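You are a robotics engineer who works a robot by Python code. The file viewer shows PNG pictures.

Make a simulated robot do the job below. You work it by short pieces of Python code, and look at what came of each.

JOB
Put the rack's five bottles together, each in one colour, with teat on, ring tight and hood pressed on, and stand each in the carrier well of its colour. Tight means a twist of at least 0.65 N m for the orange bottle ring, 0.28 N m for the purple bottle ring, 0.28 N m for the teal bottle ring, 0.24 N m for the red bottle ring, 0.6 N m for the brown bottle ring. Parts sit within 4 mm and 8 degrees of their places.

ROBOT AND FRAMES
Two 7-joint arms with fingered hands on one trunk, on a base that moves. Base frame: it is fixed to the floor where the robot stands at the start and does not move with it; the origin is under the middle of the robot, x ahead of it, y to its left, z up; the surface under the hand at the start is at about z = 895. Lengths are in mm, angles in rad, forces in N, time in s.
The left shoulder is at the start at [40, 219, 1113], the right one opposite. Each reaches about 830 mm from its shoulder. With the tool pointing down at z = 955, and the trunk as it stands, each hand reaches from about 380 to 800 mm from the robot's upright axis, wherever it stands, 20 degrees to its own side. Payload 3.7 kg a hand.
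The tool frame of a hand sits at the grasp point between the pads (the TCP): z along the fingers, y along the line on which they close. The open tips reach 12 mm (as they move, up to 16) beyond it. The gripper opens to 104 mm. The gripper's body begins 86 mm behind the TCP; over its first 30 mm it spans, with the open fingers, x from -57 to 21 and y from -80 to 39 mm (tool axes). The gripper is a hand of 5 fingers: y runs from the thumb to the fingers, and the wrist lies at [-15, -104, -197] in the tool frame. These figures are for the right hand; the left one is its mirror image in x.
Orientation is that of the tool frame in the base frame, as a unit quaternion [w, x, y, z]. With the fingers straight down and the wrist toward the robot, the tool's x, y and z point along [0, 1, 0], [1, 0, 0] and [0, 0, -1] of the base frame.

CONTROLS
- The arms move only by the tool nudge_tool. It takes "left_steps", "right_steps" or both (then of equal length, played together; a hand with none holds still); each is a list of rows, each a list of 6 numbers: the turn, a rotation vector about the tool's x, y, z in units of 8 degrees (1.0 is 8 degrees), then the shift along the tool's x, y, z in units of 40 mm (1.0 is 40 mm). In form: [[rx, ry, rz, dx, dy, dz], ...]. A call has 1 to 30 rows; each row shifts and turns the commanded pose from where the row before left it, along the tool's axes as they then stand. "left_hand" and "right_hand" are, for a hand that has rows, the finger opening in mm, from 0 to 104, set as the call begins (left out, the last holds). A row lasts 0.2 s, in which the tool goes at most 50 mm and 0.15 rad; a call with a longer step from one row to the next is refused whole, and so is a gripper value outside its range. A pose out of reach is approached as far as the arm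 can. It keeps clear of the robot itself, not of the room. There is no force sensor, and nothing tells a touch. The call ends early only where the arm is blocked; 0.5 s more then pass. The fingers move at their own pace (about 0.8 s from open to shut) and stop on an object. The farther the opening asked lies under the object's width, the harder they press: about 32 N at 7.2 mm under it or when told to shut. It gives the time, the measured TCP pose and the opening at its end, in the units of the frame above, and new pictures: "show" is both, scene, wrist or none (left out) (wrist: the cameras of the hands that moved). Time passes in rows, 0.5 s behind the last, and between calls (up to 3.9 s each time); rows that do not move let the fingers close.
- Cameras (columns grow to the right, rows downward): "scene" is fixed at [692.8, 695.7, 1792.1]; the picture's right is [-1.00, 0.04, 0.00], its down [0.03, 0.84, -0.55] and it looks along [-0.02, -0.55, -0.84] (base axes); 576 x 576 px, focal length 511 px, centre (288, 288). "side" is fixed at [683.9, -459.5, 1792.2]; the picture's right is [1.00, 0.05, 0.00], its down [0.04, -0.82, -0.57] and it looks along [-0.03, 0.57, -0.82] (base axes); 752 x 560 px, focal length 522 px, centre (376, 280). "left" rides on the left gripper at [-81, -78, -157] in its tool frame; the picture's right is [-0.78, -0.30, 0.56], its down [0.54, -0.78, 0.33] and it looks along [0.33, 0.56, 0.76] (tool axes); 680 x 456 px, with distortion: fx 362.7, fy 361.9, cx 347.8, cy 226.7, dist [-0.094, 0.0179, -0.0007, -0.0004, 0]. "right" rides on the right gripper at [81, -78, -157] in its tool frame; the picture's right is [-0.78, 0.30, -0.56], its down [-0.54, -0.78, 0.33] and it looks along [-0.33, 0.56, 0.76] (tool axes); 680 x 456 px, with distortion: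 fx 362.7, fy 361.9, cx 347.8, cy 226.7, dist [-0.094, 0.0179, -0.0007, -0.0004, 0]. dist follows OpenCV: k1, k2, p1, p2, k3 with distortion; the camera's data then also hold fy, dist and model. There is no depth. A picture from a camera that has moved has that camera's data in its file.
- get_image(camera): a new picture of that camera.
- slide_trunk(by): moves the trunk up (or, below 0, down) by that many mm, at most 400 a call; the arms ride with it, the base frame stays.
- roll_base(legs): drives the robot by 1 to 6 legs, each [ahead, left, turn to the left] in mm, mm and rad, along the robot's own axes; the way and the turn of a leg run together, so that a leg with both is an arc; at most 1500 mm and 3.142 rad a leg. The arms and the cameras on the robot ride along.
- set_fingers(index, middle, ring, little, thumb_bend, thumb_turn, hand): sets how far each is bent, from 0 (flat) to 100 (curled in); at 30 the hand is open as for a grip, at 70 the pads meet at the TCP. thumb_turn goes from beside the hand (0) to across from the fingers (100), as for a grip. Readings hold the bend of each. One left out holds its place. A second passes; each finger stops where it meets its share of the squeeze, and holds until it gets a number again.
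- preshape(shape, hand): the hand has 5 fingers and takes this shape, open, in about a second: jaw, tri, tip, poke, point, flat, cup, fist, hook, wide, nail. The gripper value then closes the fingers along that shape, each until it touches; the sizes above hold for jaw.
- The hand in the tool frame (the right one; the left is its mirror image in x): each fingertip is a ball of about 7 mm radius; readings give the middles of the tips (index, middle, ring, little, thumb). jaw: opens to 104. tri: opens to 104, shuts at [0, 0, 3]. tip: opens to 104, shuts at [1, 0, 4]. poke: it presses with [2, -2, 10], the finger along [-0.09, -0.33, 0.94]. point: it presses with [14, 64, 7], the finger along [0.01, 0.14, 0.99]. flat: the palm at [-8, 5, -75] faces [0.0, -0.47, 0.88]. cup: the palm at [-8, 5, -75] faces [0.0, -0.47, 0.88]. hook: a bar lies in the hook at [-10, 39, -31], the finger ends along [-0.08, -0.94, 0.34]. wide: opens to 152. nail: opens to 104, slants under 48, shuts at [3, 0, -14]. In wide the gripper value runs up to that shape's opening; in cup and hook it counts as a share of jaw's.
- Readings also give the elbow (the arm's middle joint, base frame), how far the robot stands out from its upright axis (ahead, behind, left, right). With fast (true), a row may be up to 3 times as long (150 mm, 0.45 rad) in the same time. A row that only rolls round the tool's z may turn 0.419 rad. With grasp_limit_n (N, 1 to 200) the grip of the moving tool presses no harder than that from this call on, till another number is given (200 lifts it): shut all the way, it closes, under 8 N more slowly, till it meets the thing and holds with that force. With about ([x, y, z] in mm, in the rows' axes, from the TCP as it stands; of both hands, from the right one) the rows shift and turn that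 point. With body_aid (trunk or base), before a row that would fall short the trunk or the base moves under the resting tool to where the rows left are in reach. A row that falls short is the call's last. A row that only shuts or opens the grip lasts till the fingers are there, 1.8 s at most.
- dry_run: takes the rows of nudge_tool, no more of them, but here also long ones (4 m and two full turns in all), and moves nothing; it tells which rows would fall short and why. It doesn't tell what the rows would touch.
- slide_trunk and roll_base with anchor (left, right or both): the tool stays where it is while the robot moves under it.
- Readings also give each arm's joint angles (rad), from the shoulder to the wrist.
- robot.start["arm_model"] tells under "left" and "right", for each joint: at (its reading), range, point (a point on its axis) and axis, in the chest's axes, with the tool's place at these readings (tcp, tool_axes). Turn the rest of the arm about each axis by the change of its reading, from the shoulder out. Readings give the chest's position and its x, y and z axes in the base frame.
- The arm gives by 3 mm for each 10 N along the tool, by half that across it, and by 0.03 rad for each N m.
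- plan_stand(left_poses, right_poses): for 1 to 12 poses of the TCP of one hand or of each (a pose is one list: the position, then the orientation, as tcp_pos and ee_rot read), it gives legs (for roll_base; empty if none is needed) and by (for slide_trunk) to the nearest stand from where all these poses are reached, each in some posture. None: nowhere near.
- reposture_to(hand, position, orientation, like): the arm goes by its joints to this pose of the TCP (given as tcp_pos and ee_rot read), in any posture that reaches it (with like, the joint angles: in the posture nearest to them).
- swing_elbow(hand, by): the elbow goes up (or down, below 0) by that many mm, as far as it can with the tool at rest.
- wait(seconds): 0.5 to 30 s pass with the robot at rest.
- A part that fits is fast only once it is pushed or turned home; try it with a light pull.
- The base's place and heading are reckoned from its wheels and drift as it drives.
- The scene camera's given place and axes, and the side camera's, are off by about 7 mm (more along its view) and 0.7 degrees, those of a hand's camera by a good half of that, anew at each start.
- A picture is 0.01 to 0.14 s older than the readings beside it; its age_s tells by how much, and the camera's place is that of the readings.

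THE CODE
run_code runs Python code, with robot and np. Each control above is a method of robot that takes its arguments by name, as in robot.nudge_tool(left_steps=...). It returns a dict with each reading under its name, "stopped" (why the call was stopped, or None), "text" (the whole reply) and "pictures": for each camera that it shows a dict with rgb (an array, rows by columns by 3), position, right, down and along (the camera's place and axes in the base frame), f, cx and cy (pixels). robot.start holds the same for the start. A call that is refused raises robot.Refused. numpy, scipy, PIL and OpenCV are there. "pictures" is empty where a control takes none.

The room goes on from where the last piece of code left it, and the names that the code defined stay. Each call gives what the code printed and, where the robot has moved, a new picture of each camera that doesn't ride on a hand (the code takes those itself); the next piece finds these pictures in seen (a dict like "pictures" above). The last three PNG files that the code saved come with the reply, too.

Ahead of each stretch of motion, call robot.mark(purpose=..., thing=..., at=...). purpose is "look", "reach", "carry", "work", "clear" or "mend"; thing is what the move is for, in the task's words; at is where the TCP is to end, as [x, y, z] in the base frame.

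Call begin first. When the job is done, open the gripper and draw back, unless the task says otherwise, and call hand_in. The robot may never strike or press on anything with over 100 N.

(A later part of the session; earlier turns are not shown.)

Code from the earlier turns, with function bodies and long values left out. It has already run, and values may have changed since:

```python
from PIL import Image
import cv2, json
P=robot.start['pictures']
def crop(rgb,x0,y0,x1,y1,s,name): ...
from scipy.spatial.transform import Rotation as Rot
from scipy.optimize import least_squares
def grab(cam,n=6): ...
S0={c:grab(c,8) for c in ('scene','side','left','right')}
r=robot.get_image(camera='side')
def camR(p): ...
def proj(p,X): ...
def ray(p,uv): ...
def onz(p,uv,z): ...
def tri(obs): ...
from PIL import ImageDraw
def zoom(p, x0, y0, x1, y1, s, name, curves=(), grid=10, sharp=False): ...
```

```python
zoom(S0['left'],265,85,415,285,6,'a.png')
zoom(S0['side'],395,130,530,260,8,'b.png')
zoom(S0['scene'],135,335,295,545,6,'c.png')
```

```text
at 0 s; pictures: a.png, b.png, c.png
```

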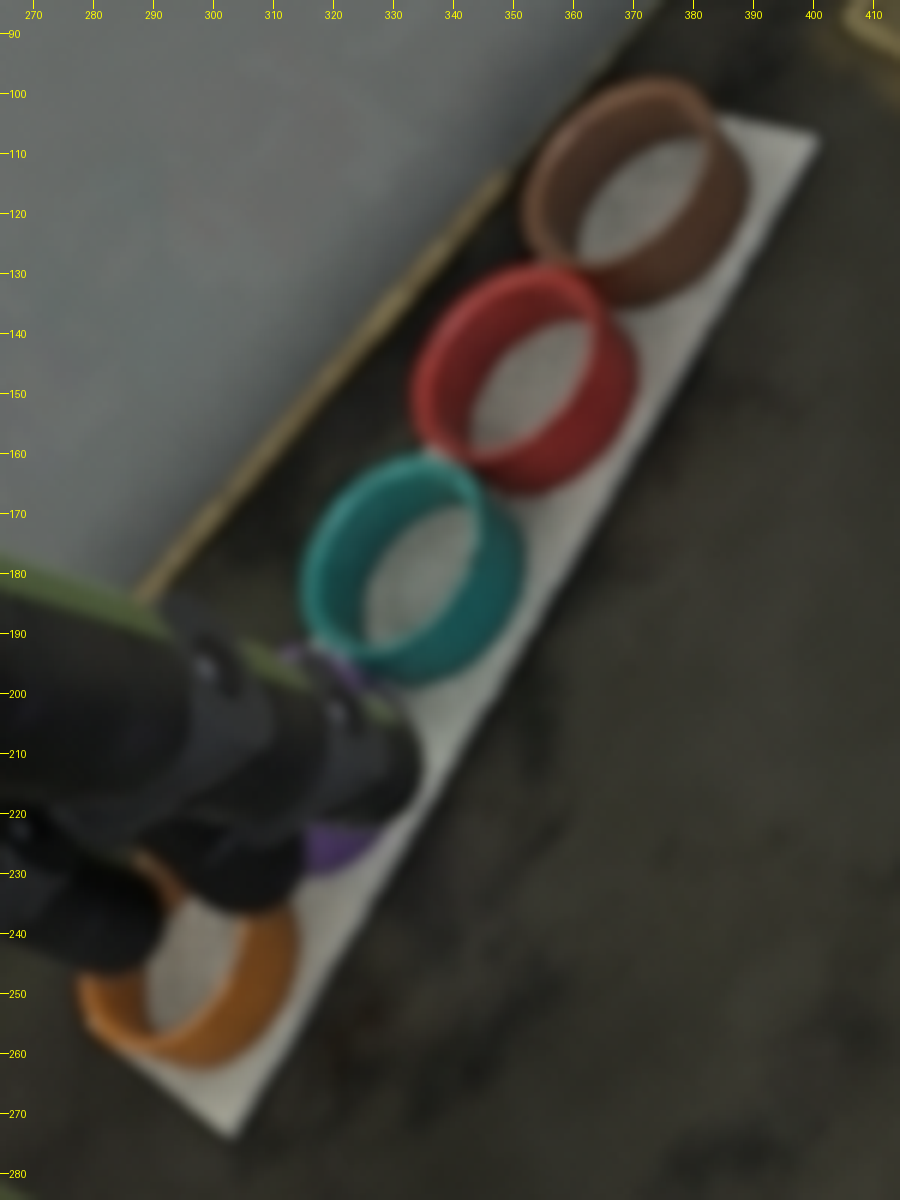

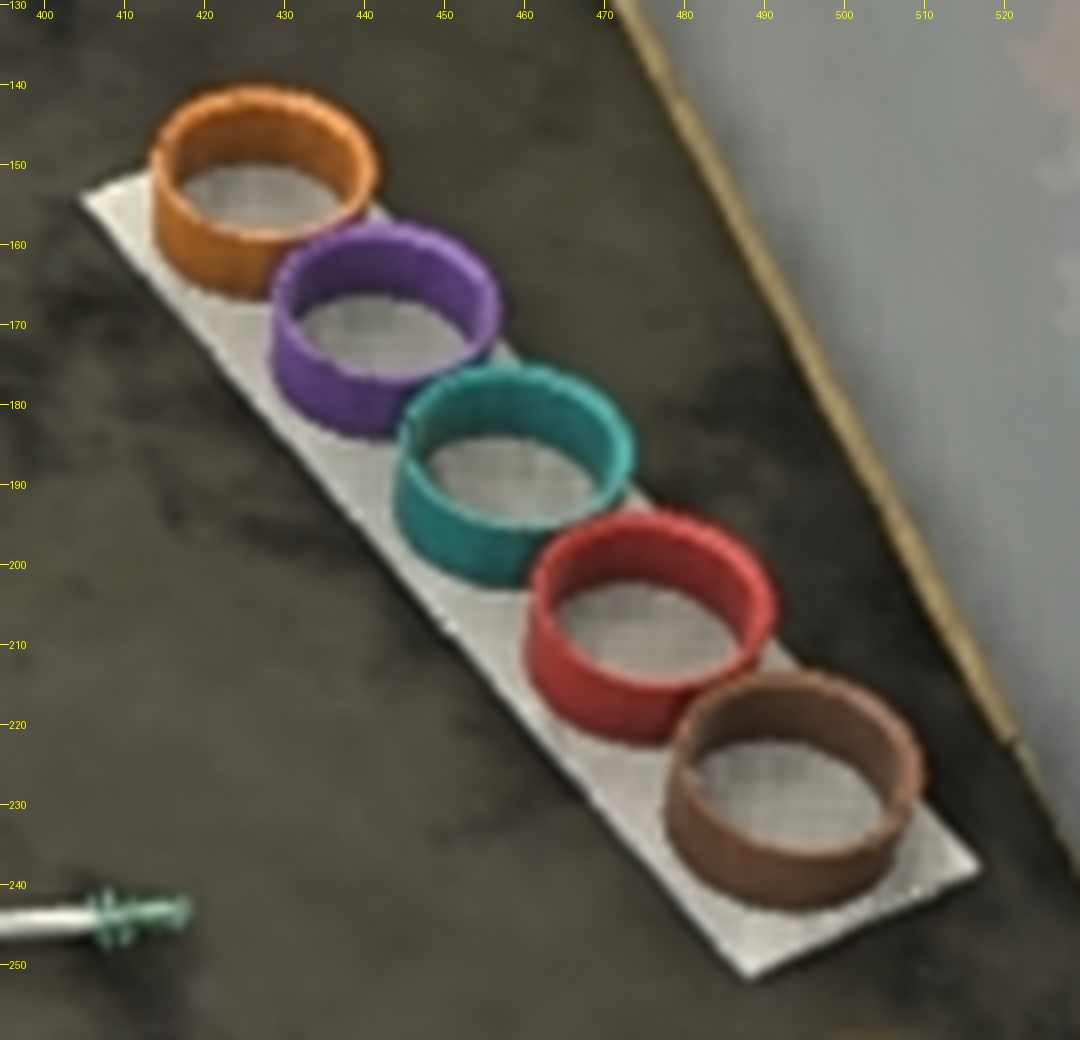

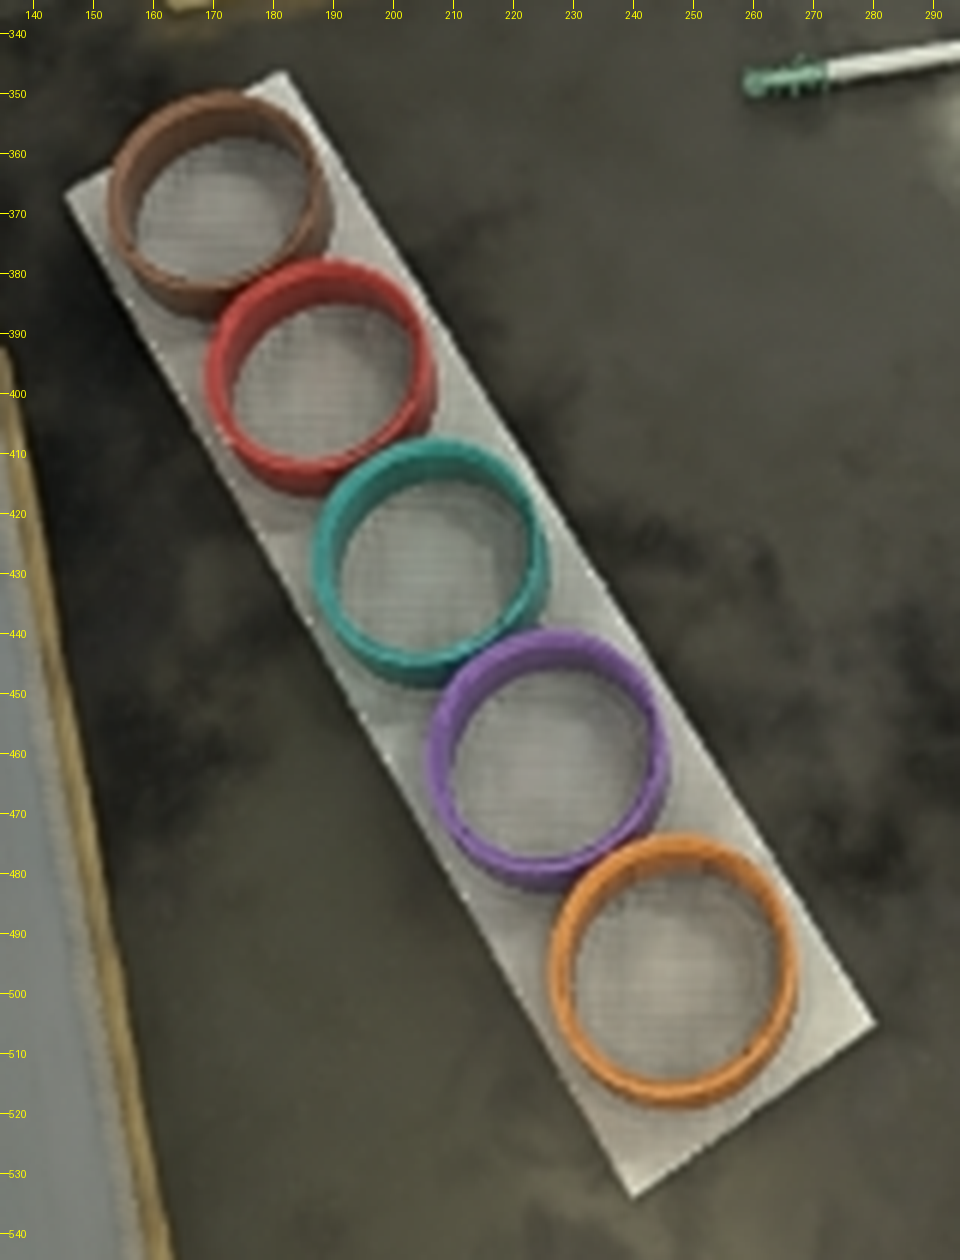

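```python
def Z(x0,y0,s): return lambda X,Y:(x0+X/s-.5,y0+Y/s-.5)
sa,sb,sc,ra,rb,lc=Z(335,290,7),Z(345,410,7),Z(175,120,7),Z(30,10,6),Z(210,40,5),Z(470,0,6)
la,sd,se=Z(265,85,6),Z(395,130,8),Z(135,335,6)
OBS={
'rk_np':dict(side=sa(45,255),scene=sc(1065,987),right=ra(92,1168),left=lc(930,932)),
'rk_nm':dict(side=sb(315,880),scene=sc(695,187),right=rb(762,1262)),
'rk_fp':dict(scene=sc(345,1183),right=ra(583,220),left=lc(108,517)),
'rk_fm':dict(side=sb(1290,630),scene=sc(77,332)),
'ring_red':dict(side=sa(667,177),scene=sc(512,1018),right=ra(625,420),left=lc(349,466)),
'ring_orange':dict(side=sa(212,469),scene=sc(891,760),right=ra(697,1144),left=lc(1103,497)),
'ring_purple':dict(side=sa(270,703),scene=sc(824,609),right=ra(1066,1261)),
'ring_teal':dict(side=sb(263,110),scene=sc(761,472),right=rb(262,986)),
'ring_brown':dict(side=sa(667,613),scene=sc(517,690),right=ra(1190,816),left=lc(849,116)),
'T0':dict(side=sa(215,272),scene=sc(903,873),right=ra(408,948),left=lc(872,625)),
'T1':dict(side=sa(405,408),scene=sc(734,775),right=ra(800,875),left=lc(869,370)),
'T2':dict(side=sa(472,635),scene=sc(673,625),right=ra(1148,1002),left=lc(1081,138)),
'T4':dict(side=sb(548,312),scene=sc(556,351),right=rb(549,866)),
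'T5':dict(side=sb(632,600),scene=sc(503,224),right=rb(748,939)),
'peg_gray':dict(side=sb(470,55),scene=sc(614,501),right=rb(305,793)),
'peg_red':dict(side=sb(765,262),scene=sc(409,395),right=rb(560,705)),
'peg_brown':dict(side=sb(406,660),scene=sc(647,195),right=rb(738,1112)),
'c_nm':dict(left=la(820,137),side=sd(750,978),scene=se(284,69)),
'c_np':dict(left=la(231,1139),side=sd(80,198),scene=se(877,1023)),
'c_fm':dict(side=sd(981,868),scene=se(64,196)),
'w_orange':dict(side=sd(265,162),scene=se(673,970)),
'w_purple':dict(side=sd(387,302),scene=se(547,750)),
'w_teal':dict(side=sd(517,447),scene=se(429,552),left=la(392,558)),
'w_red':dict(side=sd(654,597),scene=se(318,370),left=la(507,366)),
'w_brown':dict(side=sd(798,764),scene=se(215,193),left=la(620,177)),
}
def adj(p,d):
    q=dict(p); R=camR(p); R2=Rot.from_rotvec(d[:3]).as_matrix()@R
    q['position']=np.array(p['position'])+d[3:6]@R; q['right'],q['down'],q['along']=R2; return q
cams=['scene','side','left','right']; names=list(OBS)
X0=np.array([tri([(S0[c],uv) for c,uv in OBS[n].items()])[0] for n in names])
def res(v):
    D=v[:24].reshape(4,6); X=v[24:].reshape(-1,3); out=[]
    C={c:adj(S0[c],D[i]) for i,c in enumerate(cams)}
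    for n,x in zip(names,X):
        for c,uv in OBS[n].items(): out+=list((proj(C[c],x)[0]-uv)/0.4)
    for i,c in enumerate(cams):
        k=1 if i<2 else .6
        out+=list(D[i,:3]/(0.007*k))+list(D[i,3:]/(np.array([4,4,7])*k))
    return np.array(out)
sol=least_squares(res,np.r_[np.zeros(24),X0.ravel()],x_scale='jac')
D0=sol.x[:24].reshape(4,6); print(np.c_[np.degrees(D0[:,:3]),D0[:,3:]]); print('rms',np.sqrt(np.mean(sol.fun[:-24]**2))*.4)
PT=dict(zip(names,sol.x[24:].reshape(-1,3)))
C0={c:adj(S0[c],D0[i]) for i,c in enumerate(cams)}
for n in names: print(n,PT[n],np.round([np.linalg.norm(proj(C0[c],PT[n])[0]-uv) for c,uv in OBS[n].items()],1))
```

```text
[[  0.03   0.22  -0.25  -3.34   0.59 -10.3 ]
 [ -0.03  -0.2    0.05  -1.17   0.37   5.67]
 [ -0.14  -0.09   0.     1.67  -2.07   2.54]
 [ -0.07   0.25   0.33  -1.21   1.07  -6.52]]
rms 0.14935079675119334
rk_np [593.    47.98 903.59] [0.5 0.1 0.4 0.3]
rk_nm [ 699.6  -317.87  906.04] [0.1 0.2 0.2]
rk_fp [813.74 112.99 905.55] [0.2 0.2 0.3]
rk_fm [ 920.24 -254.41  903.48] [0.1 0.2]
ring_red [763.    69.2  925.85] [0.2 0.3 0.1 0.3]
ring_orange [643.42 -26.86 926.17] [0.1 0.  0.  0.1]
ring_purple [661.85 -90.32 926.23] [0.3 0.3 0.3]
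ring_teal [ 680.39 -153.25  926.17] [0.1 0.1 0.1]
ring_brown [761.89 -60.79 926.54] [0.3 0.1 0.3 0.3]
T0 [641.58  25.98 937.07] [0.2 0.7 0.2 0.3]
T1 [693.19 -12.91 937.92] [0.2 0.1 0.2 0.1]
T2 [711.39 -75.57 938.5 ] [0.3 0.2 0.1 0.1]
T4 [ 748.24 -201.71  938.32] [0.1 0.2 0.2]
T5 [ 766.5  -263.51  938.43] [0.  0.3 0.2]
peg_gray [ 729.93 -138.59  930.34] [0.1 0.1 0.1]
peg_red [ 798.64 -186.43  934.11] [0.3 0.1 0.2]
peg_brown [ 717.03 -278.32  938.06] [0.  0.4 0.2]
c_nm [891.23 244.43 907.12] [0.1 0.1 0.1]
c_np [707.1  541.16 907.15] [0.  0.3 0.2]
c_fm [957.46 286.2  906.74] [0.1 0.1]
w_orange [761.2  530.51 933.28] [0.1 0.1]
w_purple [796.59 471.5  933.2 ] [0.1 0.1]
w_teal [832.33 414.16 932.91] [0.2 0.2 0.1]
w_red [868.21 357.22 932.44] [0.2 0.3 0.3]
w_brown [903.77 298.93 932.22] [0.1 0.  0.1]
at 0 s; pictures: none, as the robot has not moved
```

```python
def circ(c,r,z=None,n=60,ax=(0,0,1)):
    c=np.array(list(c[:2])+[z if z is not None else c[2]],float); ax=np.array(ax,float); ax/=np.linalg.norm(ax)
    a=np.cross(ax,[1,0,0] if abs(ax[0])<.9 else [0,1,0]); a/=np.linalg.norm(a); b=np.cross(ax,a)
    t=np.linspace(0,2*np.pi,n); return c+r*(np.outer(np.cos(t),a)+np.outer(np.sin(t),b))
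B={'orange':dict(side=sa(860,205),scene=sc(350,738),right=ra(1050,200)),
'purple':dict(side=sa(950,432),scene=sc(297,578),right=rb(246,152)),
'teal':dict(side=sa(1045,682),scene=sc(248,427),right=rb(492,282)),
'red':dict(side=sb(1072,120),scene=sc(196,288),right=rb(708,398)),
'brown':dict(side=sb(1187,408),scene=sc(152,153),right=rb(900,502))}
BP={}
for k,o in B.items():
    BP[k],e=tri([(C0[c],uv) for c,uv in o.items()]); print(k,BP[k],np.round(e,1))
ev=PT['T5']-PT['T1']; ev[2]=0; print(np.linalg.norm(ev)/4); ev/=np.linalg.norm(ev); eu=np.array([-ev[1],ev[0],0]); print(eu,ev,np.degrees(np.arctan2(eu[1],eu[0])))
O=PT['T1']*[1,1,0]
for n in list(PT)[:17]: print(n,np.round([(PT[n]-O)@eu,(PT[n]-O)@ev,PT[n][2]],1))
for n in BP: print(n,np.round([(BP[n]-O)@eu,(BP[n]-O)@ev,BP[n][2]],1))
cv=[]
for k in BP:
    cv+=[circ(BP[k],26),circ(BP[k],26,BP[k][2]-25),circ(BP[k],26,BP[k][2]-55),(circ(BP[k],18,905),(255,0,0))]
for k in ('red','orange','purple','teal','brown'):
    c=PT['ring_'+k]; cv+=[circ(c,13),circ(c,21),circ(c,23.5,905)]
for k in ('T0','T1','T2','T4','T5'):
    c=PT[k]; cv+=[circ(c,18,905),circ(c,5)]
zoom(C0['right'],70,10,290,250,6,'a.png',cv)
zoom(C0['scene'],175,120,340,305,7,'c.png',cv)
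zoom(C0['side'],345,295,545,530,6,'b.png',cv)
```

```text
orange [804.83  19.72 999.89] [0.9 0.  1.7]
purple [ 823.2   -42.78 1000.42] [1.1 0.3 1.9]
teal [ 841.22 -106.42 1000.38] [1.  0.5 1.5]
red [ 859.86 -170.13  999.03] [1.3 0.3 1.7]
brown [ 877.66 -232.66 1000.32] [0.5 0.4 0.9]
65.2752709754134
[0.96 0.28 0.  ] [ 0.28 -0.96  0.  ] 16.30566532092751
rk_np [-79.1 -86.6 903.6]
rk_nm [-79.5 294.5 906. ]
rk_fp [151.  -87.  905.5]
rk_fm [150.1 295.5 903.5]
ring_red [ 90.1 -59.2 925.9]
ring_orange [-51.7  -0.6 926.2]
ring_purple [-51.8  65.5 926.2]
ring_teal [-51.7 131.1 926.2]
ring_brown [ 52.5  65.2 926.5]
T0 [-38.6 -51.8 937.1]
T1 [  0.    0.  937.9]
T2 [ -0.1  65.2 938.5]
T4 [ -0.2 196.7 938.3]
T5 [  0.  261.1 938.4]
peg_gray [ -0.  130.9 930.3]
peg_red [ 52.5 196.1 934.1]
peg_brown [-51.6 261.4 938.1]
orange [116.3   0.  999.9]
purple [ 116.4   65.2 1000.4]
teal [ 115.8  131.3 1000.4]
red [115.8 197.7 999. ]
brown [ 115.4  262.7 1000.3]
at 0 s; pictures: a.png, c.png, b.png
```

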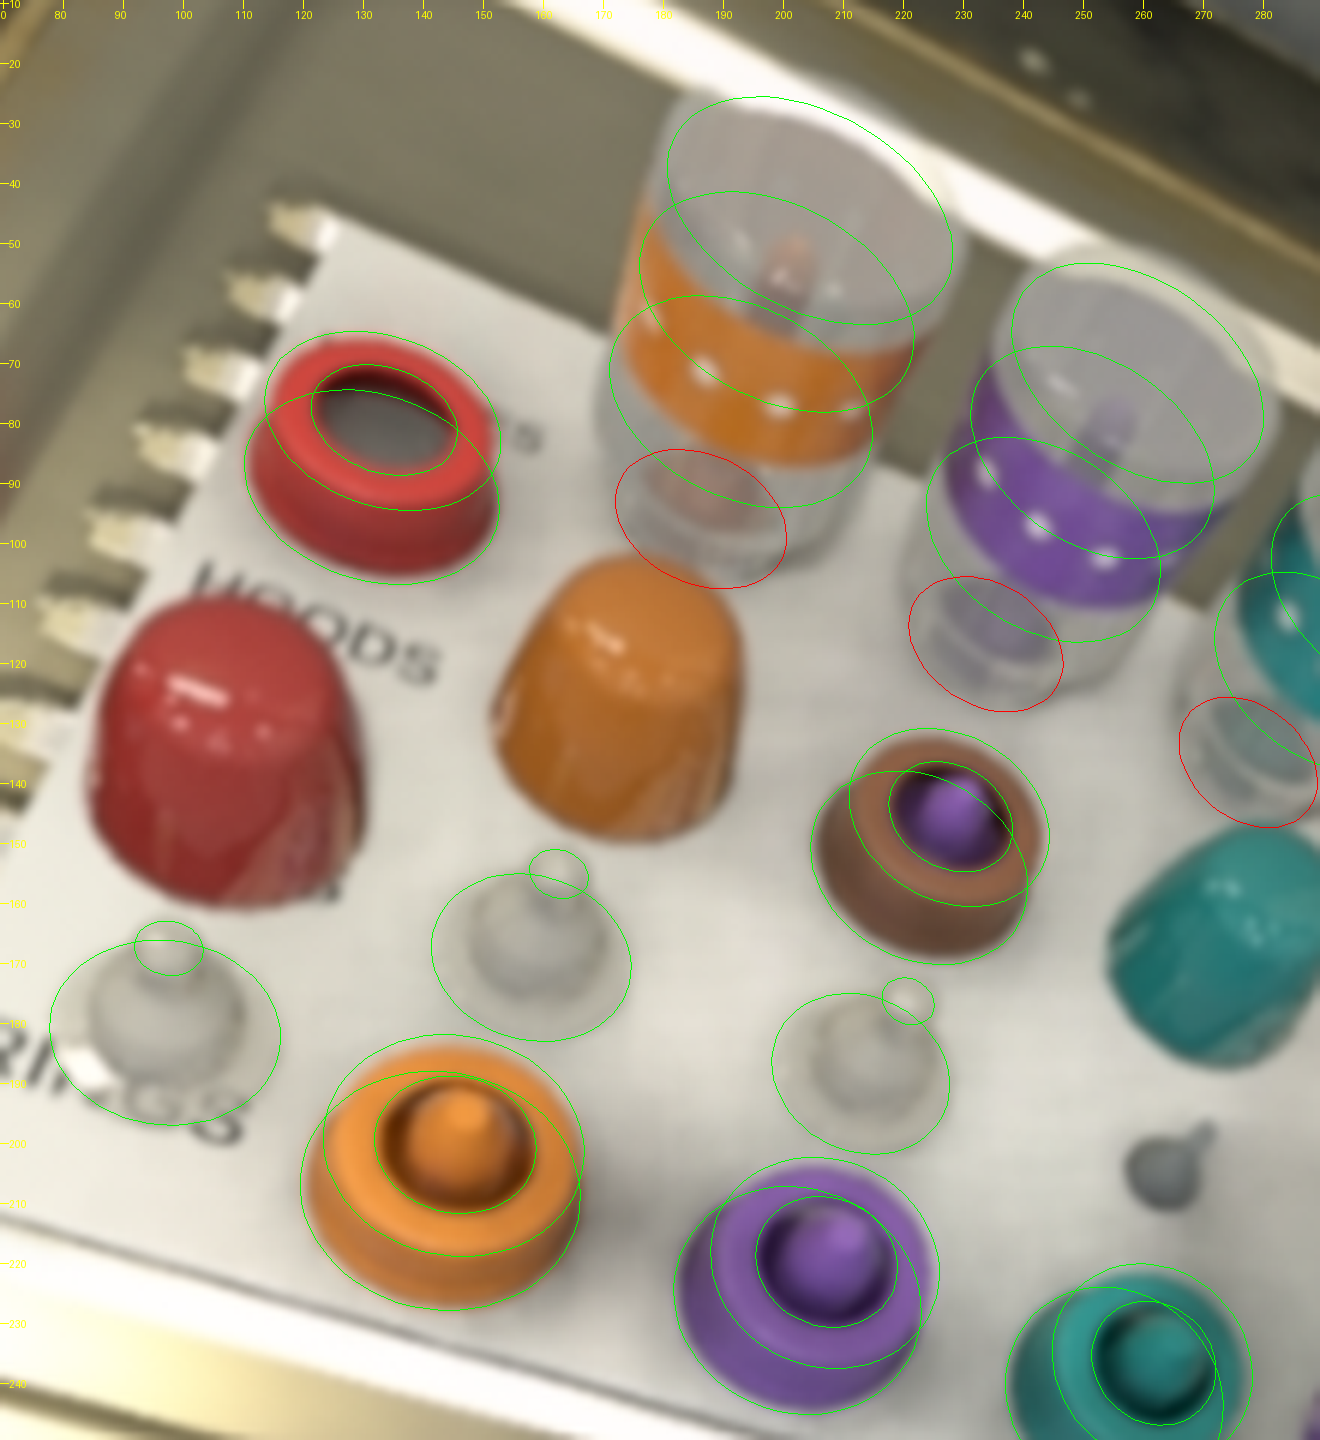

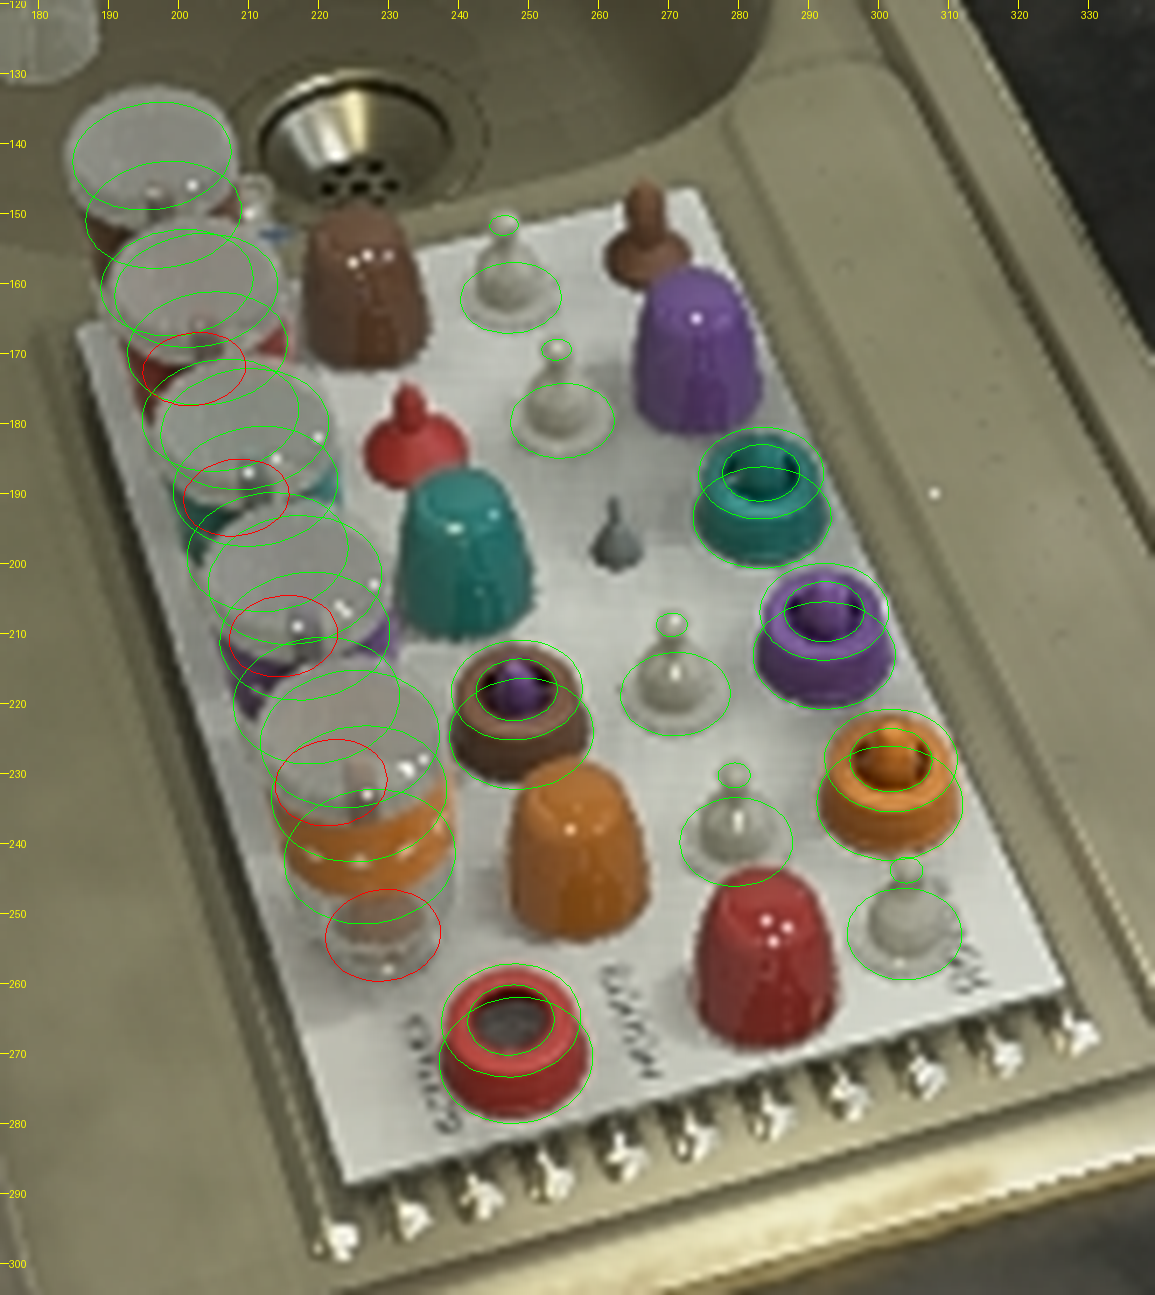

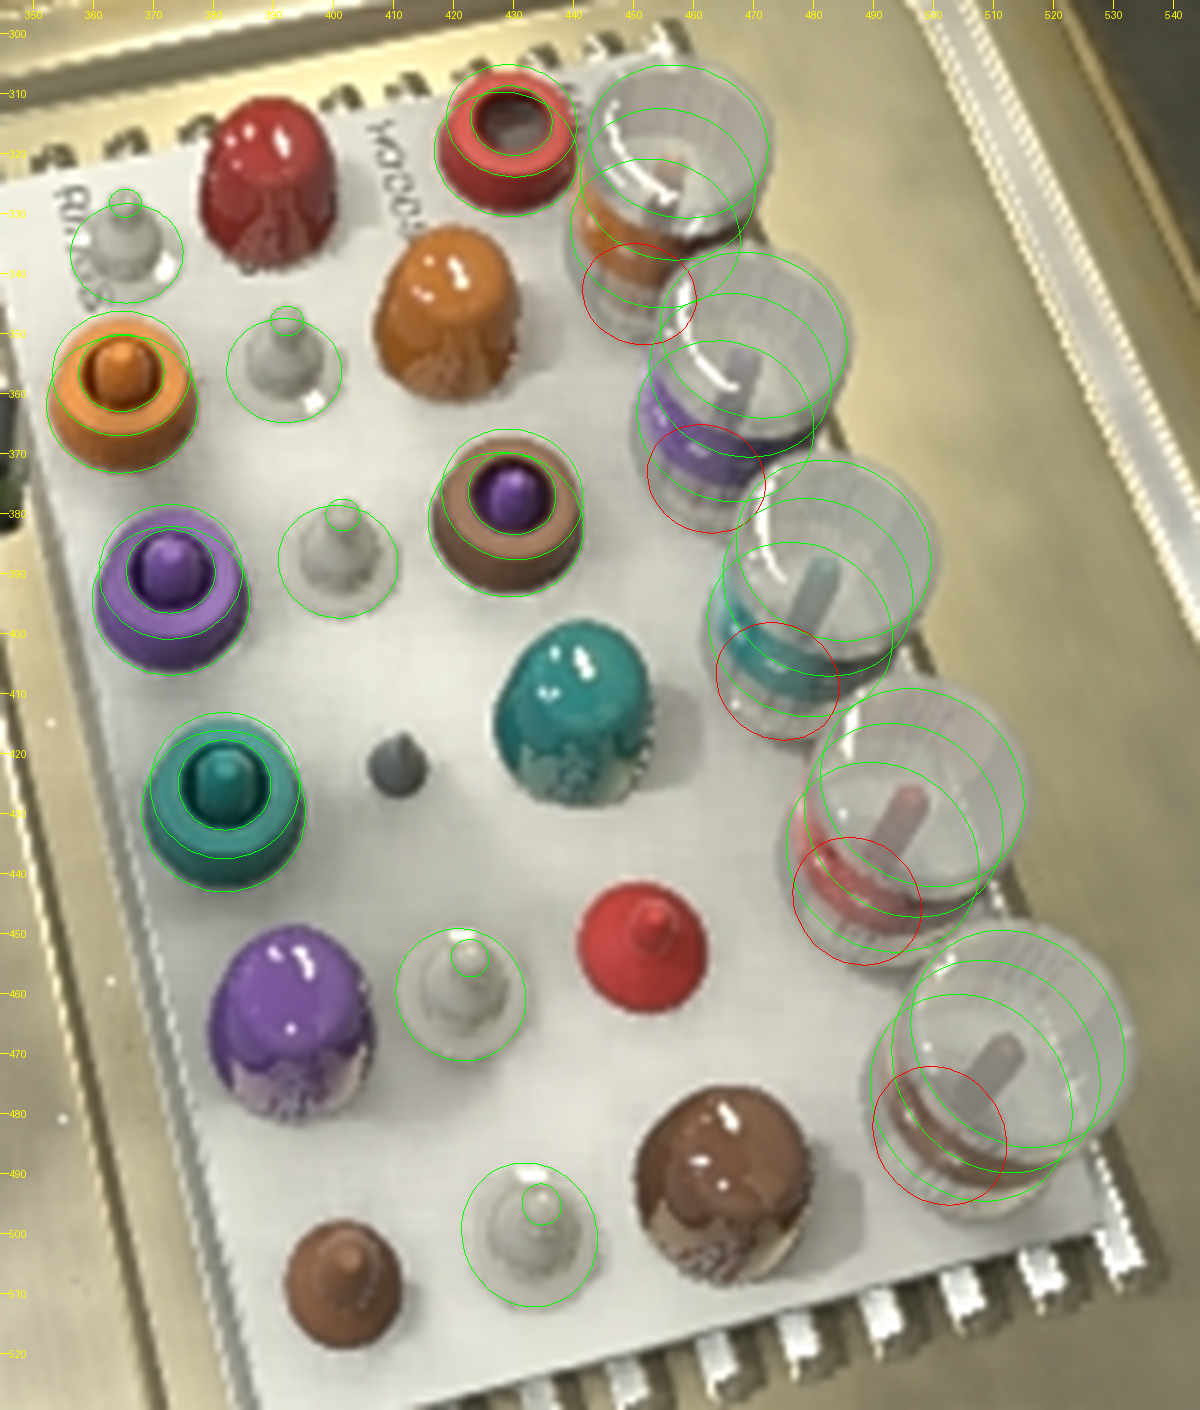

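```python
def ortho(p,z,xr,yr,s,name,step=100):
    xs=np.arange(xr[1],xr[0],-1/s); ys=np.arange(yr[1],yr[0],-1/s)
    X,Y=np.meshgrid(xs,ys,indexing='ij'); uv=proj(p,np.c_[X.ravel(),Y.ravel(),np.full(X.size,z)]).astype(np.float32)
    im=cv2.remap(p['rgb'],uv[:,0].reshape(X.shape),uv[:,1].reshape(X.shape),cv2.INTER_CUBIC)
    im=Image.fromarray(im); d=ImageDraw.Draw(im)
    for x in range(-(-xr[0]//step)*step,xr[1],step):
        d.line([(0,(xr[1]-x)*s),(im.width,(xr[1]-x)*s)],fill=(255,255,0)); d.text((2,(xr[1]-x)*s),str(x),fill=(255,255,0))
    for y in range(-(-yr[0]//step)*step,yr[1],step):
        d.line([((yr[1]-y)*s,0),((yr[1]-y)*s,im.height)],fill=(255,255,0)); d.text(((yr[1]-y)*s+2,2),str(y),fill=(255,255,0))
    if name: im.save(name)
    return im
ortho(C0['scene'],895,(200,1200),(-600,800),1,'a.png')
ortho(C0['side'],895,(200,1200),(-500,1000),1,'b.png')
ortho(C0['side'],150,(-400,700),(-500,700),1,'c.png')
```

```text
at 0 s; pictures: a.png, b.png, c.png
```

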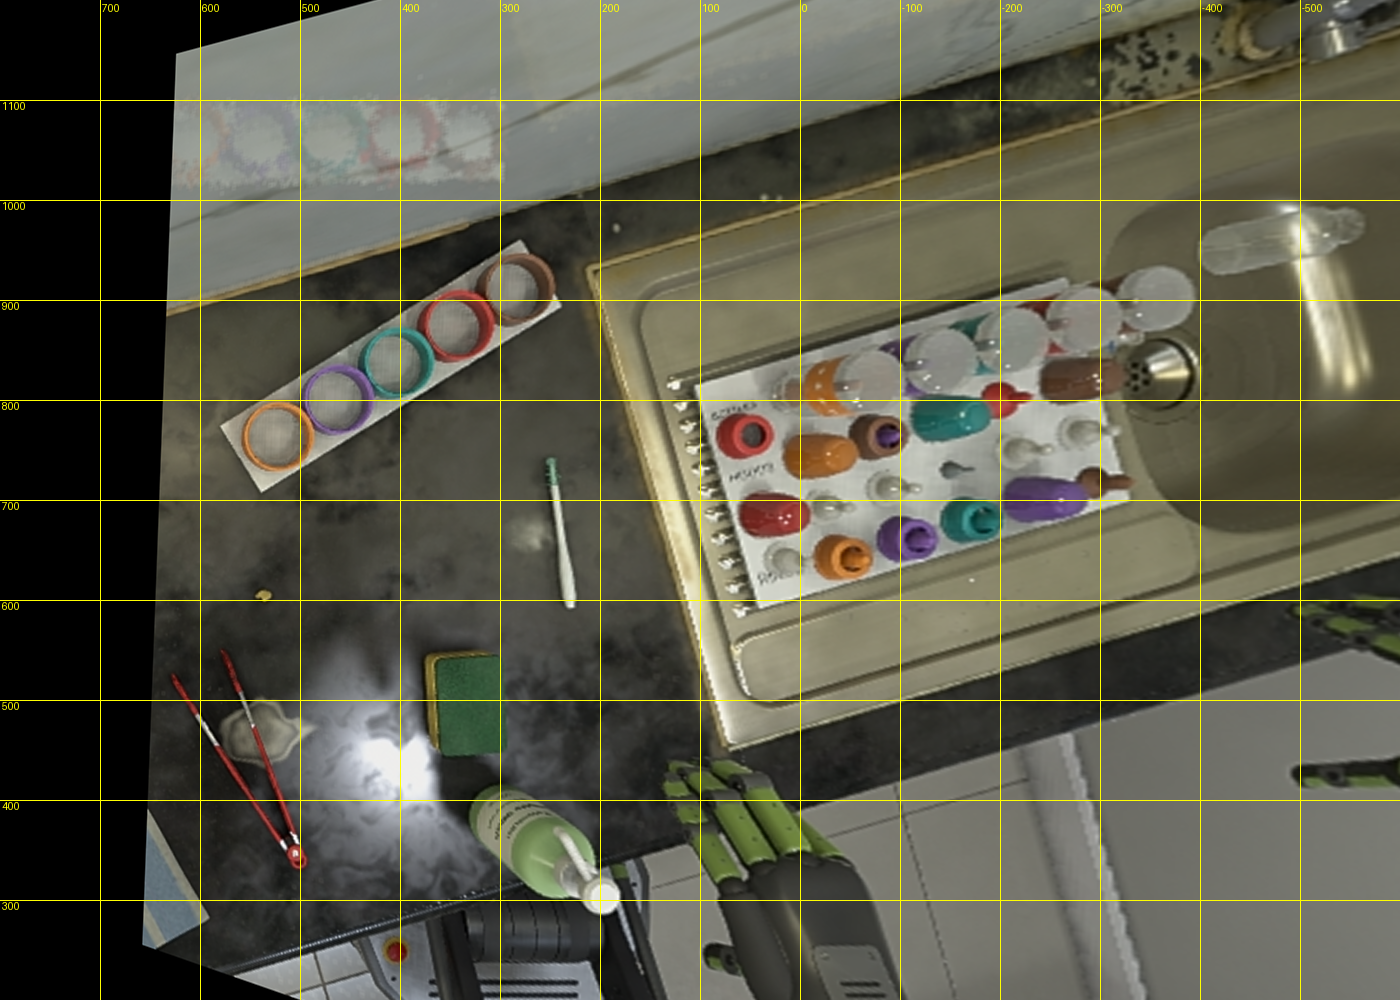

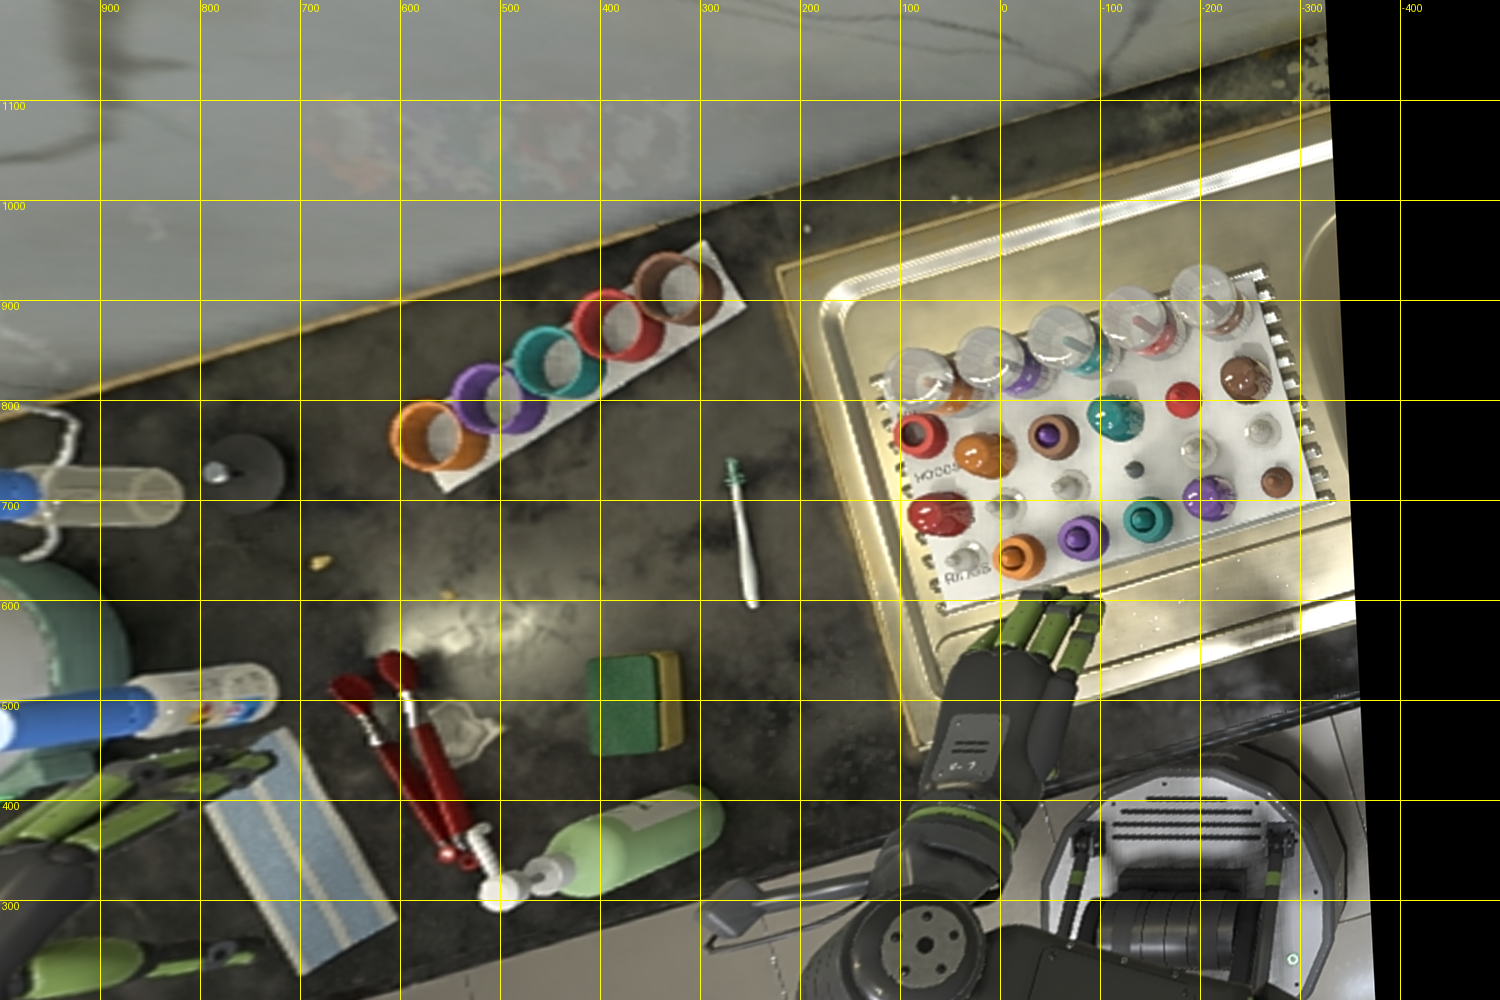

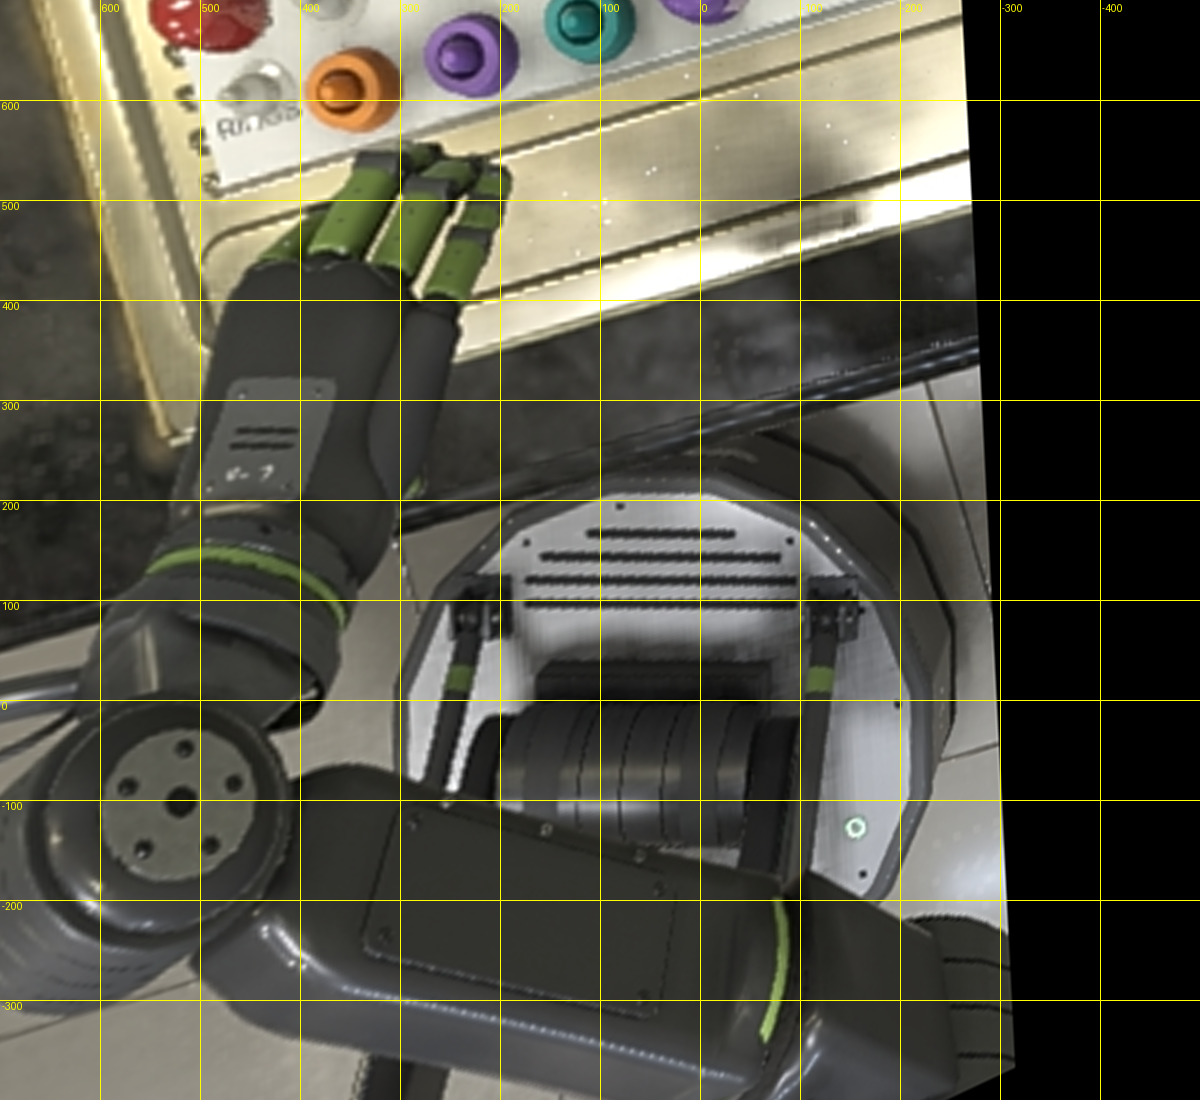

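```python
AM=robot.start['arm_model']
def rodr(a,t):
    K=np.array([[0,-a[2],a[1]],[a[2],0,-a[0]],[-a[1],a[0],0]]); return np.eye(3)+np.sin(t)*K+(1-np.cos(t))*K@K
ARM={h:dict(at=np.array(m['at']),rg=np.array(m['range']),pt=np.array(m['point']),ax=np.array(m['axis'])/np.linalg.norm(m['axis'],axis=1)[:,None],tcp=np.array(m['tcp']),R=Rot.from_matrix(np.array(m['tool_axes']).T).as_matrix()) for h,m in AM.items()}
def fk(h,q,chest):
    m=ARM[h]; R=chest[1].copy(); t=chest[0].copy(); pts=[];axs=[]
    for i in range(7):
        pts.append(R@m['pt'][i]+t); axs.append(R@m['ax'][i])
        Ri=rodr(m['ax'][i],q[i]-m['at'][i]); t=t+R@(m['pt'][i]-Ri@m['pt'][i]); R=R@Ri
    return R@m['tcp']+t,R@m['R'],np.array(pts),np.array(axs)
def ik(h,p,R,chest,q0,it=60,marg=0.08,cen=0.02):
    m=ARM[h]; q=np.array(q0,float); lo=m['rg'][:,0]+marg; hi=m['rg'][:,1]-marg; mid=(lo+hi)/2
    for k in range(it):
        pp,RR,pts,axs=fk(h,q,chest)
        e=np.r_[(p-pp)/300,Rot.from_matrix(R@RR.T).as_rotvec()]
        if np.linalg.norm(e)<3e-4 and k>3: break
        J=np.r_[np.cross(axs,pp-pts).T/300,axs.T]
        W=np.ones(7)
        for _ in range(2):
            Jw=J*W; Jp=(Jw.T@np.linalg.inv(Jw@Jw.T+1e-4*np.eye(6)))*W[:,None]
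            dq=Jp@e+(np.eye(7)-Jp@J)@(cen*(mid-q)*W if k<it/2 else np.zeros(7))
            W=np.where(((q<=lo+1e-6)&(dq<0))|((q>=hi-1e-6)&(dq>0)),0.0,W)
        dq*=min(1,0.3/max(1e-9,np.abs(dq).max())); q=np.clip(q+dq,lo,hi)
    pp,RR,pts,axs=fk(h,q,chest)
    return q,np.linalg.norm(p-pp),np.linalg.norm(Rot.from_matrix(R@RR.T).as_rotvec()),pts
def Rz(a): return Rot.from_euler('z',a,degrees=True).as_matrix()
def hv(a): return np.array([np.cos(np.radians(a)),np.sin(np.radians(a)),0])
def Rdown(hd):
    y=hv(hd); z=np.array([0,0,-1.]); return np.c_[np.cross(y,z),y,z]
def RsideL(hd,tilt):
    t=np.radians(tilt); z=hv(hd)*np.cos(t)+np.array([0,0,-np.sin(t)]); y=hv(hd+90); return np.c_[np.cross(y,z),y,z]
def rk(u,v,z): return O+eu*u+ev*v+np.array([0,0,z])
def stand(u,v,hd,z=1112): return (eu*u+ev*v+np.array([0,0,z]),Rz(hd))
qR0=np.array(robot.start['right_joint angles']);qL0=np.array(robot.start['left_joint angles'])
for st in [(105,130,16),(105,130,10),(105,130,5),(105,160,8),(105,100,8)]:
    ch=stand(*st); print('stand',st,ch[0])
    for n,p,R in [('bot br',rk(116,262,978),Rdown(16)),('bot or',rk(116,0,978),Rdown(16)),('hood br',rk(52,262,930),Rdown(16)),('ring red',rk(90,-59,917),Rdown(40))]:
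        q,e1,e2,pts=ik('right',p,R,ch,qR0); print('  R',n,q,round(e1,1),round(e2,2),'elbow',pts[3].round())
    for n,hd,t in [('brown',-13,30),('red',-13,30),('red',-25,30),('teal',-25,30),('orange',-25,30),('brown',-13,45)]:
        p=PT['w_'+n]*[1,1,0]+[0,0,967]
        q,e1,e2,pts=ik('left',p,RsideL(hd,t),ch,qL0); print('  L',n,hd,t,q,round(e1,1),round(e2,2),'elbow',pts[3].round())
```

```text
stand (105, 130, 16) [ 137.28  -95.29 1112.  ]
  R bot br [ 1.56  0.72 -1.32  1.02 -1.9   1.16 -2.83] 0.0 0.0 elbow [ 530. -413. 1116.]
  R bot or [ 1.63  0.25 -1.45  1.03 -2.06  1.26 -2.32] 0.0 0.0 elbow [ 550. -267. 1133.]
  R hood br [ 1.45  0.95 -1.33  1.43 -1.97  1.13 -2.62] 0.0 0.0 elbow [ 495. -477. 1092.]
  R ring red [ 1.5   0.24 -1.43  1.11 -1.98  1.07 -2.65] 0.0 0.0 elbow [ 550. -265. 1093.]
  L brown -13 30 [-1.07  2.49  0.77  1.49  0.67 -0.58  2.92] 162.2 0.14 elbow [ 289.  365. 1225.]
  L red -13 30 [-1.07  2.49  0.71  1.42  0.68 -0.53  2.92] 123.6 0.1 elbow [ 289.  366. 1224.]
  L red -25 30 [-1.07  2.49  0.66  1.37  0.61 -0.33  2.92] 117.6 0.04 elbow [ 289.  366. 1223.]
  L teal -25 30 [-1.07  2.49  0.57  1.27  0.63 -0.23  2.92] 86.0 0.04 elbow [ 288.  368. 1222.]
  L orange -25 30 [-1.07  2.49  0.14  1.07  1.75  0.2   2.06] 61.3 0.09 elbow [ 283.  373. 1217.]
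  L brown -13 45 [-1.07  2.49  0.81  1.52  0.79 -0.66  2.72] 166.8 0.2 elbow [ 289.  365. 1226.]
stand (105, 130, 10) [ 137.28  -95.29 1112.  ]
  R bot br [ 1.58  0.51 -1.32  0.84 -1.87  1.14 -2.92] 0.0 0.0 elbow [ 518. -393. 1121.]
  R bot or [ 1.64  0.06 -1.45  0.84 -2.02  1.21 -2.41] 0.0 0.0 elbow [ 525. -249. 1136.]
  R hood br [ 1.47  0.77 -1.35  1.31 -1.96  1.11 -2.67] 0.0 0.0 elbow [ 486. -466. 1092.]
  R ring red [ 1.51  0.06 -1.43  0.93 -1.93  1.03 -2.75] 0.0 0.0 elbow [ 526. -250. 1096.]
  L brown -13 30 [-1.07  2.49  0.71  1.41  0.72 -0.6   2.92] 118.3 0.12 elbow [ 336.  348. 1224.]
  L red -13 30 [-1.07  2.49  0.62  1.33  0.75 -0.53  2.92] 80.9 0.08 elbow [ 336.  349. 1223.]
  L red -25 30 [-1.07  2.49  0.56  1.28  0.68 -0.31  2.92] 74.4 0.05 elbow [ 335.  349. 1222.]
  L teal -25 30 [-1.07  2.49  0.24  1.03  0.64 -0.03  2.92] 101.9 0.23 elbow [ 333.  354. 1218.]
  L orange -25 30 [-1.07  2.49  0.    1.04  1.83  0.28  2.05] 22.7 0.02 elbow [ 330.  357. 1216.]
  L brown -13 45 [-1.07  2.49  0.75  1.39  0.96 -0.67  2.58] 123.7 0.14 elbow [ 336.  347. 1225.]
stand (105, 130, 5) [ 137.28  -95.29 1112.  ]
  R bot br [ 1.69  0.39 -1.62  0.69 -1.63  1.01 -2.92] 27.2 0.08 elbow [ 501. -387. 1149.]
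  R bot or [ 1.64 -0.12 -1.44  0.63 -1.98  1.16 -2.53] 0.0 0.0 elbow [ 500. -227. 1138.]
  R hood br [ 1.48  0.62 -1.36  1.2  -1.94  1.1  -2.72] 0.0 0.0 elbow [ 477. -454. 1094.]
  R ring red [ 1.51 -0.1  -1.42  0.75 -1.89  1.01 -2.87] 0.1 0.0 elbow [ 502. -232. 1098.]
  L brown -13 30 [-1.07  2.49  0.64  1.34  0.78 -0.61  2.92] 83.5 0.1 elbow [ 374.  329. 1223.]
  L red -13 30 [-1.07  2.49  0.54  1.26  0.82 -0.53  2.92] 48.1 0.08 elbow [ 373.  331. 1221.]
  L red -25 30 [-1.07  2.49  0.29  1.08  0.95 -0.16  2.92] 88.6 0.16 elbow [ 371.  334. 1218.]
  L teal -25 30 [-1.07  2.41  0.4   1.14  0.72 -0.17  2.92] 24.0 0.07 elbow [ 358.  350. 1213.]
  L orange -25 30 [-1.07  2.49 -0.23  1.03  1.9   0.43  2.16] 7.6 0.01 elbow [ 365.  342. 1215.]
  L brown -13 45 [-1.07  2.49  0.68  1.32  1.   -0.68  2.6 ] 88.7 0.1 elbow [ 374.  329. 1224.]
stand (105, 160, 8) [ 145.7  -124.08 1112.  ]
  R bot br [ 1.59  0.42 -1.34  0.83 -1.89  1.14 -2.86] 0.0 0.0 elbow [ 524. -405. 1123.]
  R bot or [ 1.64 -0.1  -1.45  0.68 -2.01  1.18 -2.45] 0.0 0.0 elbow [ 517. -243. 1139.]
  R hood br [ 1.48  0.67 -1.37  1.31 -1.99  1.13 -2.6 ] 0.0 0.0 elbow [ 497. -480. 1094.]
  R ring red [ 1.52 -0.09 -1.44  0.78 -1.92  1.02 -2.79] 0.0 0.0 elbow [ 518. -245. 1099.]
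  L brown -13 30 [-1.07  2.49  0.64  1.34  0.76 -0.56  2.92] 93.1 0.09 elbow [ 360.  312. 1223.]
  L red -13 30 [-1.07  2.49  0.54  1.25  0.79 -0.48  2.92] 59.2 0.07 elbow [ 359.  314. 1221.]
  L red -25 30 [-1.07  2.49  0.47  1.19  0.73 -0.23  2.92] 54.4 0.06 elbow [ 359.  315. 1220.]
  L teal -25 30 [-1.07  2.44  0.38  1.12  0.73 -0.13  2.92] 35.4 0.07 elbow [ 349.  325. 1215.]
  L orange -25 30 [-1.07  2.19  0.42  1.06  2.78 -0.01  0.35] 30.7 0.31 elbow [ 292.  373. 1188.]
  L brown -13 45 [-1.07  2.49  0.69  1.32  1.   -0.64  2.56] 98.4 0.1 elbow [ 360.  312. 1224.]
stand (105, 100, 8) [ 128.85  -66.5  1112.  ]
  R bot br [ 1.7   0.55 -1.6   0.76 -1.66  1.02 -2.92] 43.7 0.12 elbow [ 494. -388. 1147.]
  R bot or [ 1.63  0.07 -1.44  0.83 -2.    1.19 -2.48] 0.0 0.0 elbow [ 511. -237. 1135.]
  R hood br [ 1.47  0.74 -1.34  1.22 -1.92  1.09 -2.78] 0.0 0.0 elbow [ 470. -441. 1092.]
  R ring red [ 1.5   0.08 -1.42  0.92 -1.9   1.03 -2.82] 0.0 0.0 elbow [ 512. -240. 1095.]
  L brown -13 30 [-1.07  2.49  0.72  1.42  0.74 -0.64  2.92] 116.4 0.13 elbow [ 343.  369. 1224.]
  L red -13 30 [-1.07  2.49  0.64  1.35  0.76 -0.58  2.92] 77.2 0.09 elbow [ 343.  370. 1223.]
  L red -25 30 [-1.07  2.49  0.57  1.3   0.69 -0.36  2.92] 69.1 0.06 elbow [ 342.  371. 1222.]
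  L teal -25 30 [-1.07  2.49  0.35  1.13  0.85 -0.17  2.92] 59.1 0.13 elbow [ 341.  374. 1219.]
  L orange -25 30 [-1.07  2.45  0.06  1.07  1.97  0.25  1.86] 9.3 0.01 elbow [ 331.  385. 1213.]
  L brown -13 45 [-1.07  2.49  0.76  1.4   0.96 -0.71  2.61] 121.9 0.15 elbow [ 343.  369. 1225.]
at 0 s; pictures: none, as the robot has not moved
```

```python
def pose(r,h):
    q=r[h+'_ee_rot']; return np.array(r[h+'_tcp_pos'],float),Rot.from_quat([q[1],q[2],q[3],q[0]]).as_matrix()
st=robot.start
cv=[]
for h,sx in(('right',1),('left',-1)):
    p,R=pose(st,h)
    for t in st[h+'_fingertips']: cv.append(((p+R@np.array(t))[None],(255,0,0)))
    cv.append(((p+R@np.array([81*sx,-78,-157]))[None],(0,255,255)))
    cv.append(np.array([p,p+R@[0,0,-86],p+R@[-15*sx,-104,-197]]))
    ch=(np.array(st['chest position']),np.array(st['chest axes']).T)
    pp,RR,pts,axs=fk(h,st[h+'_joint angles'],ch); print(pp-p); cv.append((pts,(255,0,255)))
zoom(C0['scene'],290,0,576,310,4,'a.png',cv)
zoom(C0['side'],110,210,360,420,5,'b.png',cv)
zoom(C0['side'],130,0,340,130,6,'c.png',cv)
```

```text
[-1.71  0.14  0.75]
[-1.82 -1.25  1.16]
at 0 s; pictures: a.png, b.png, c.png
```

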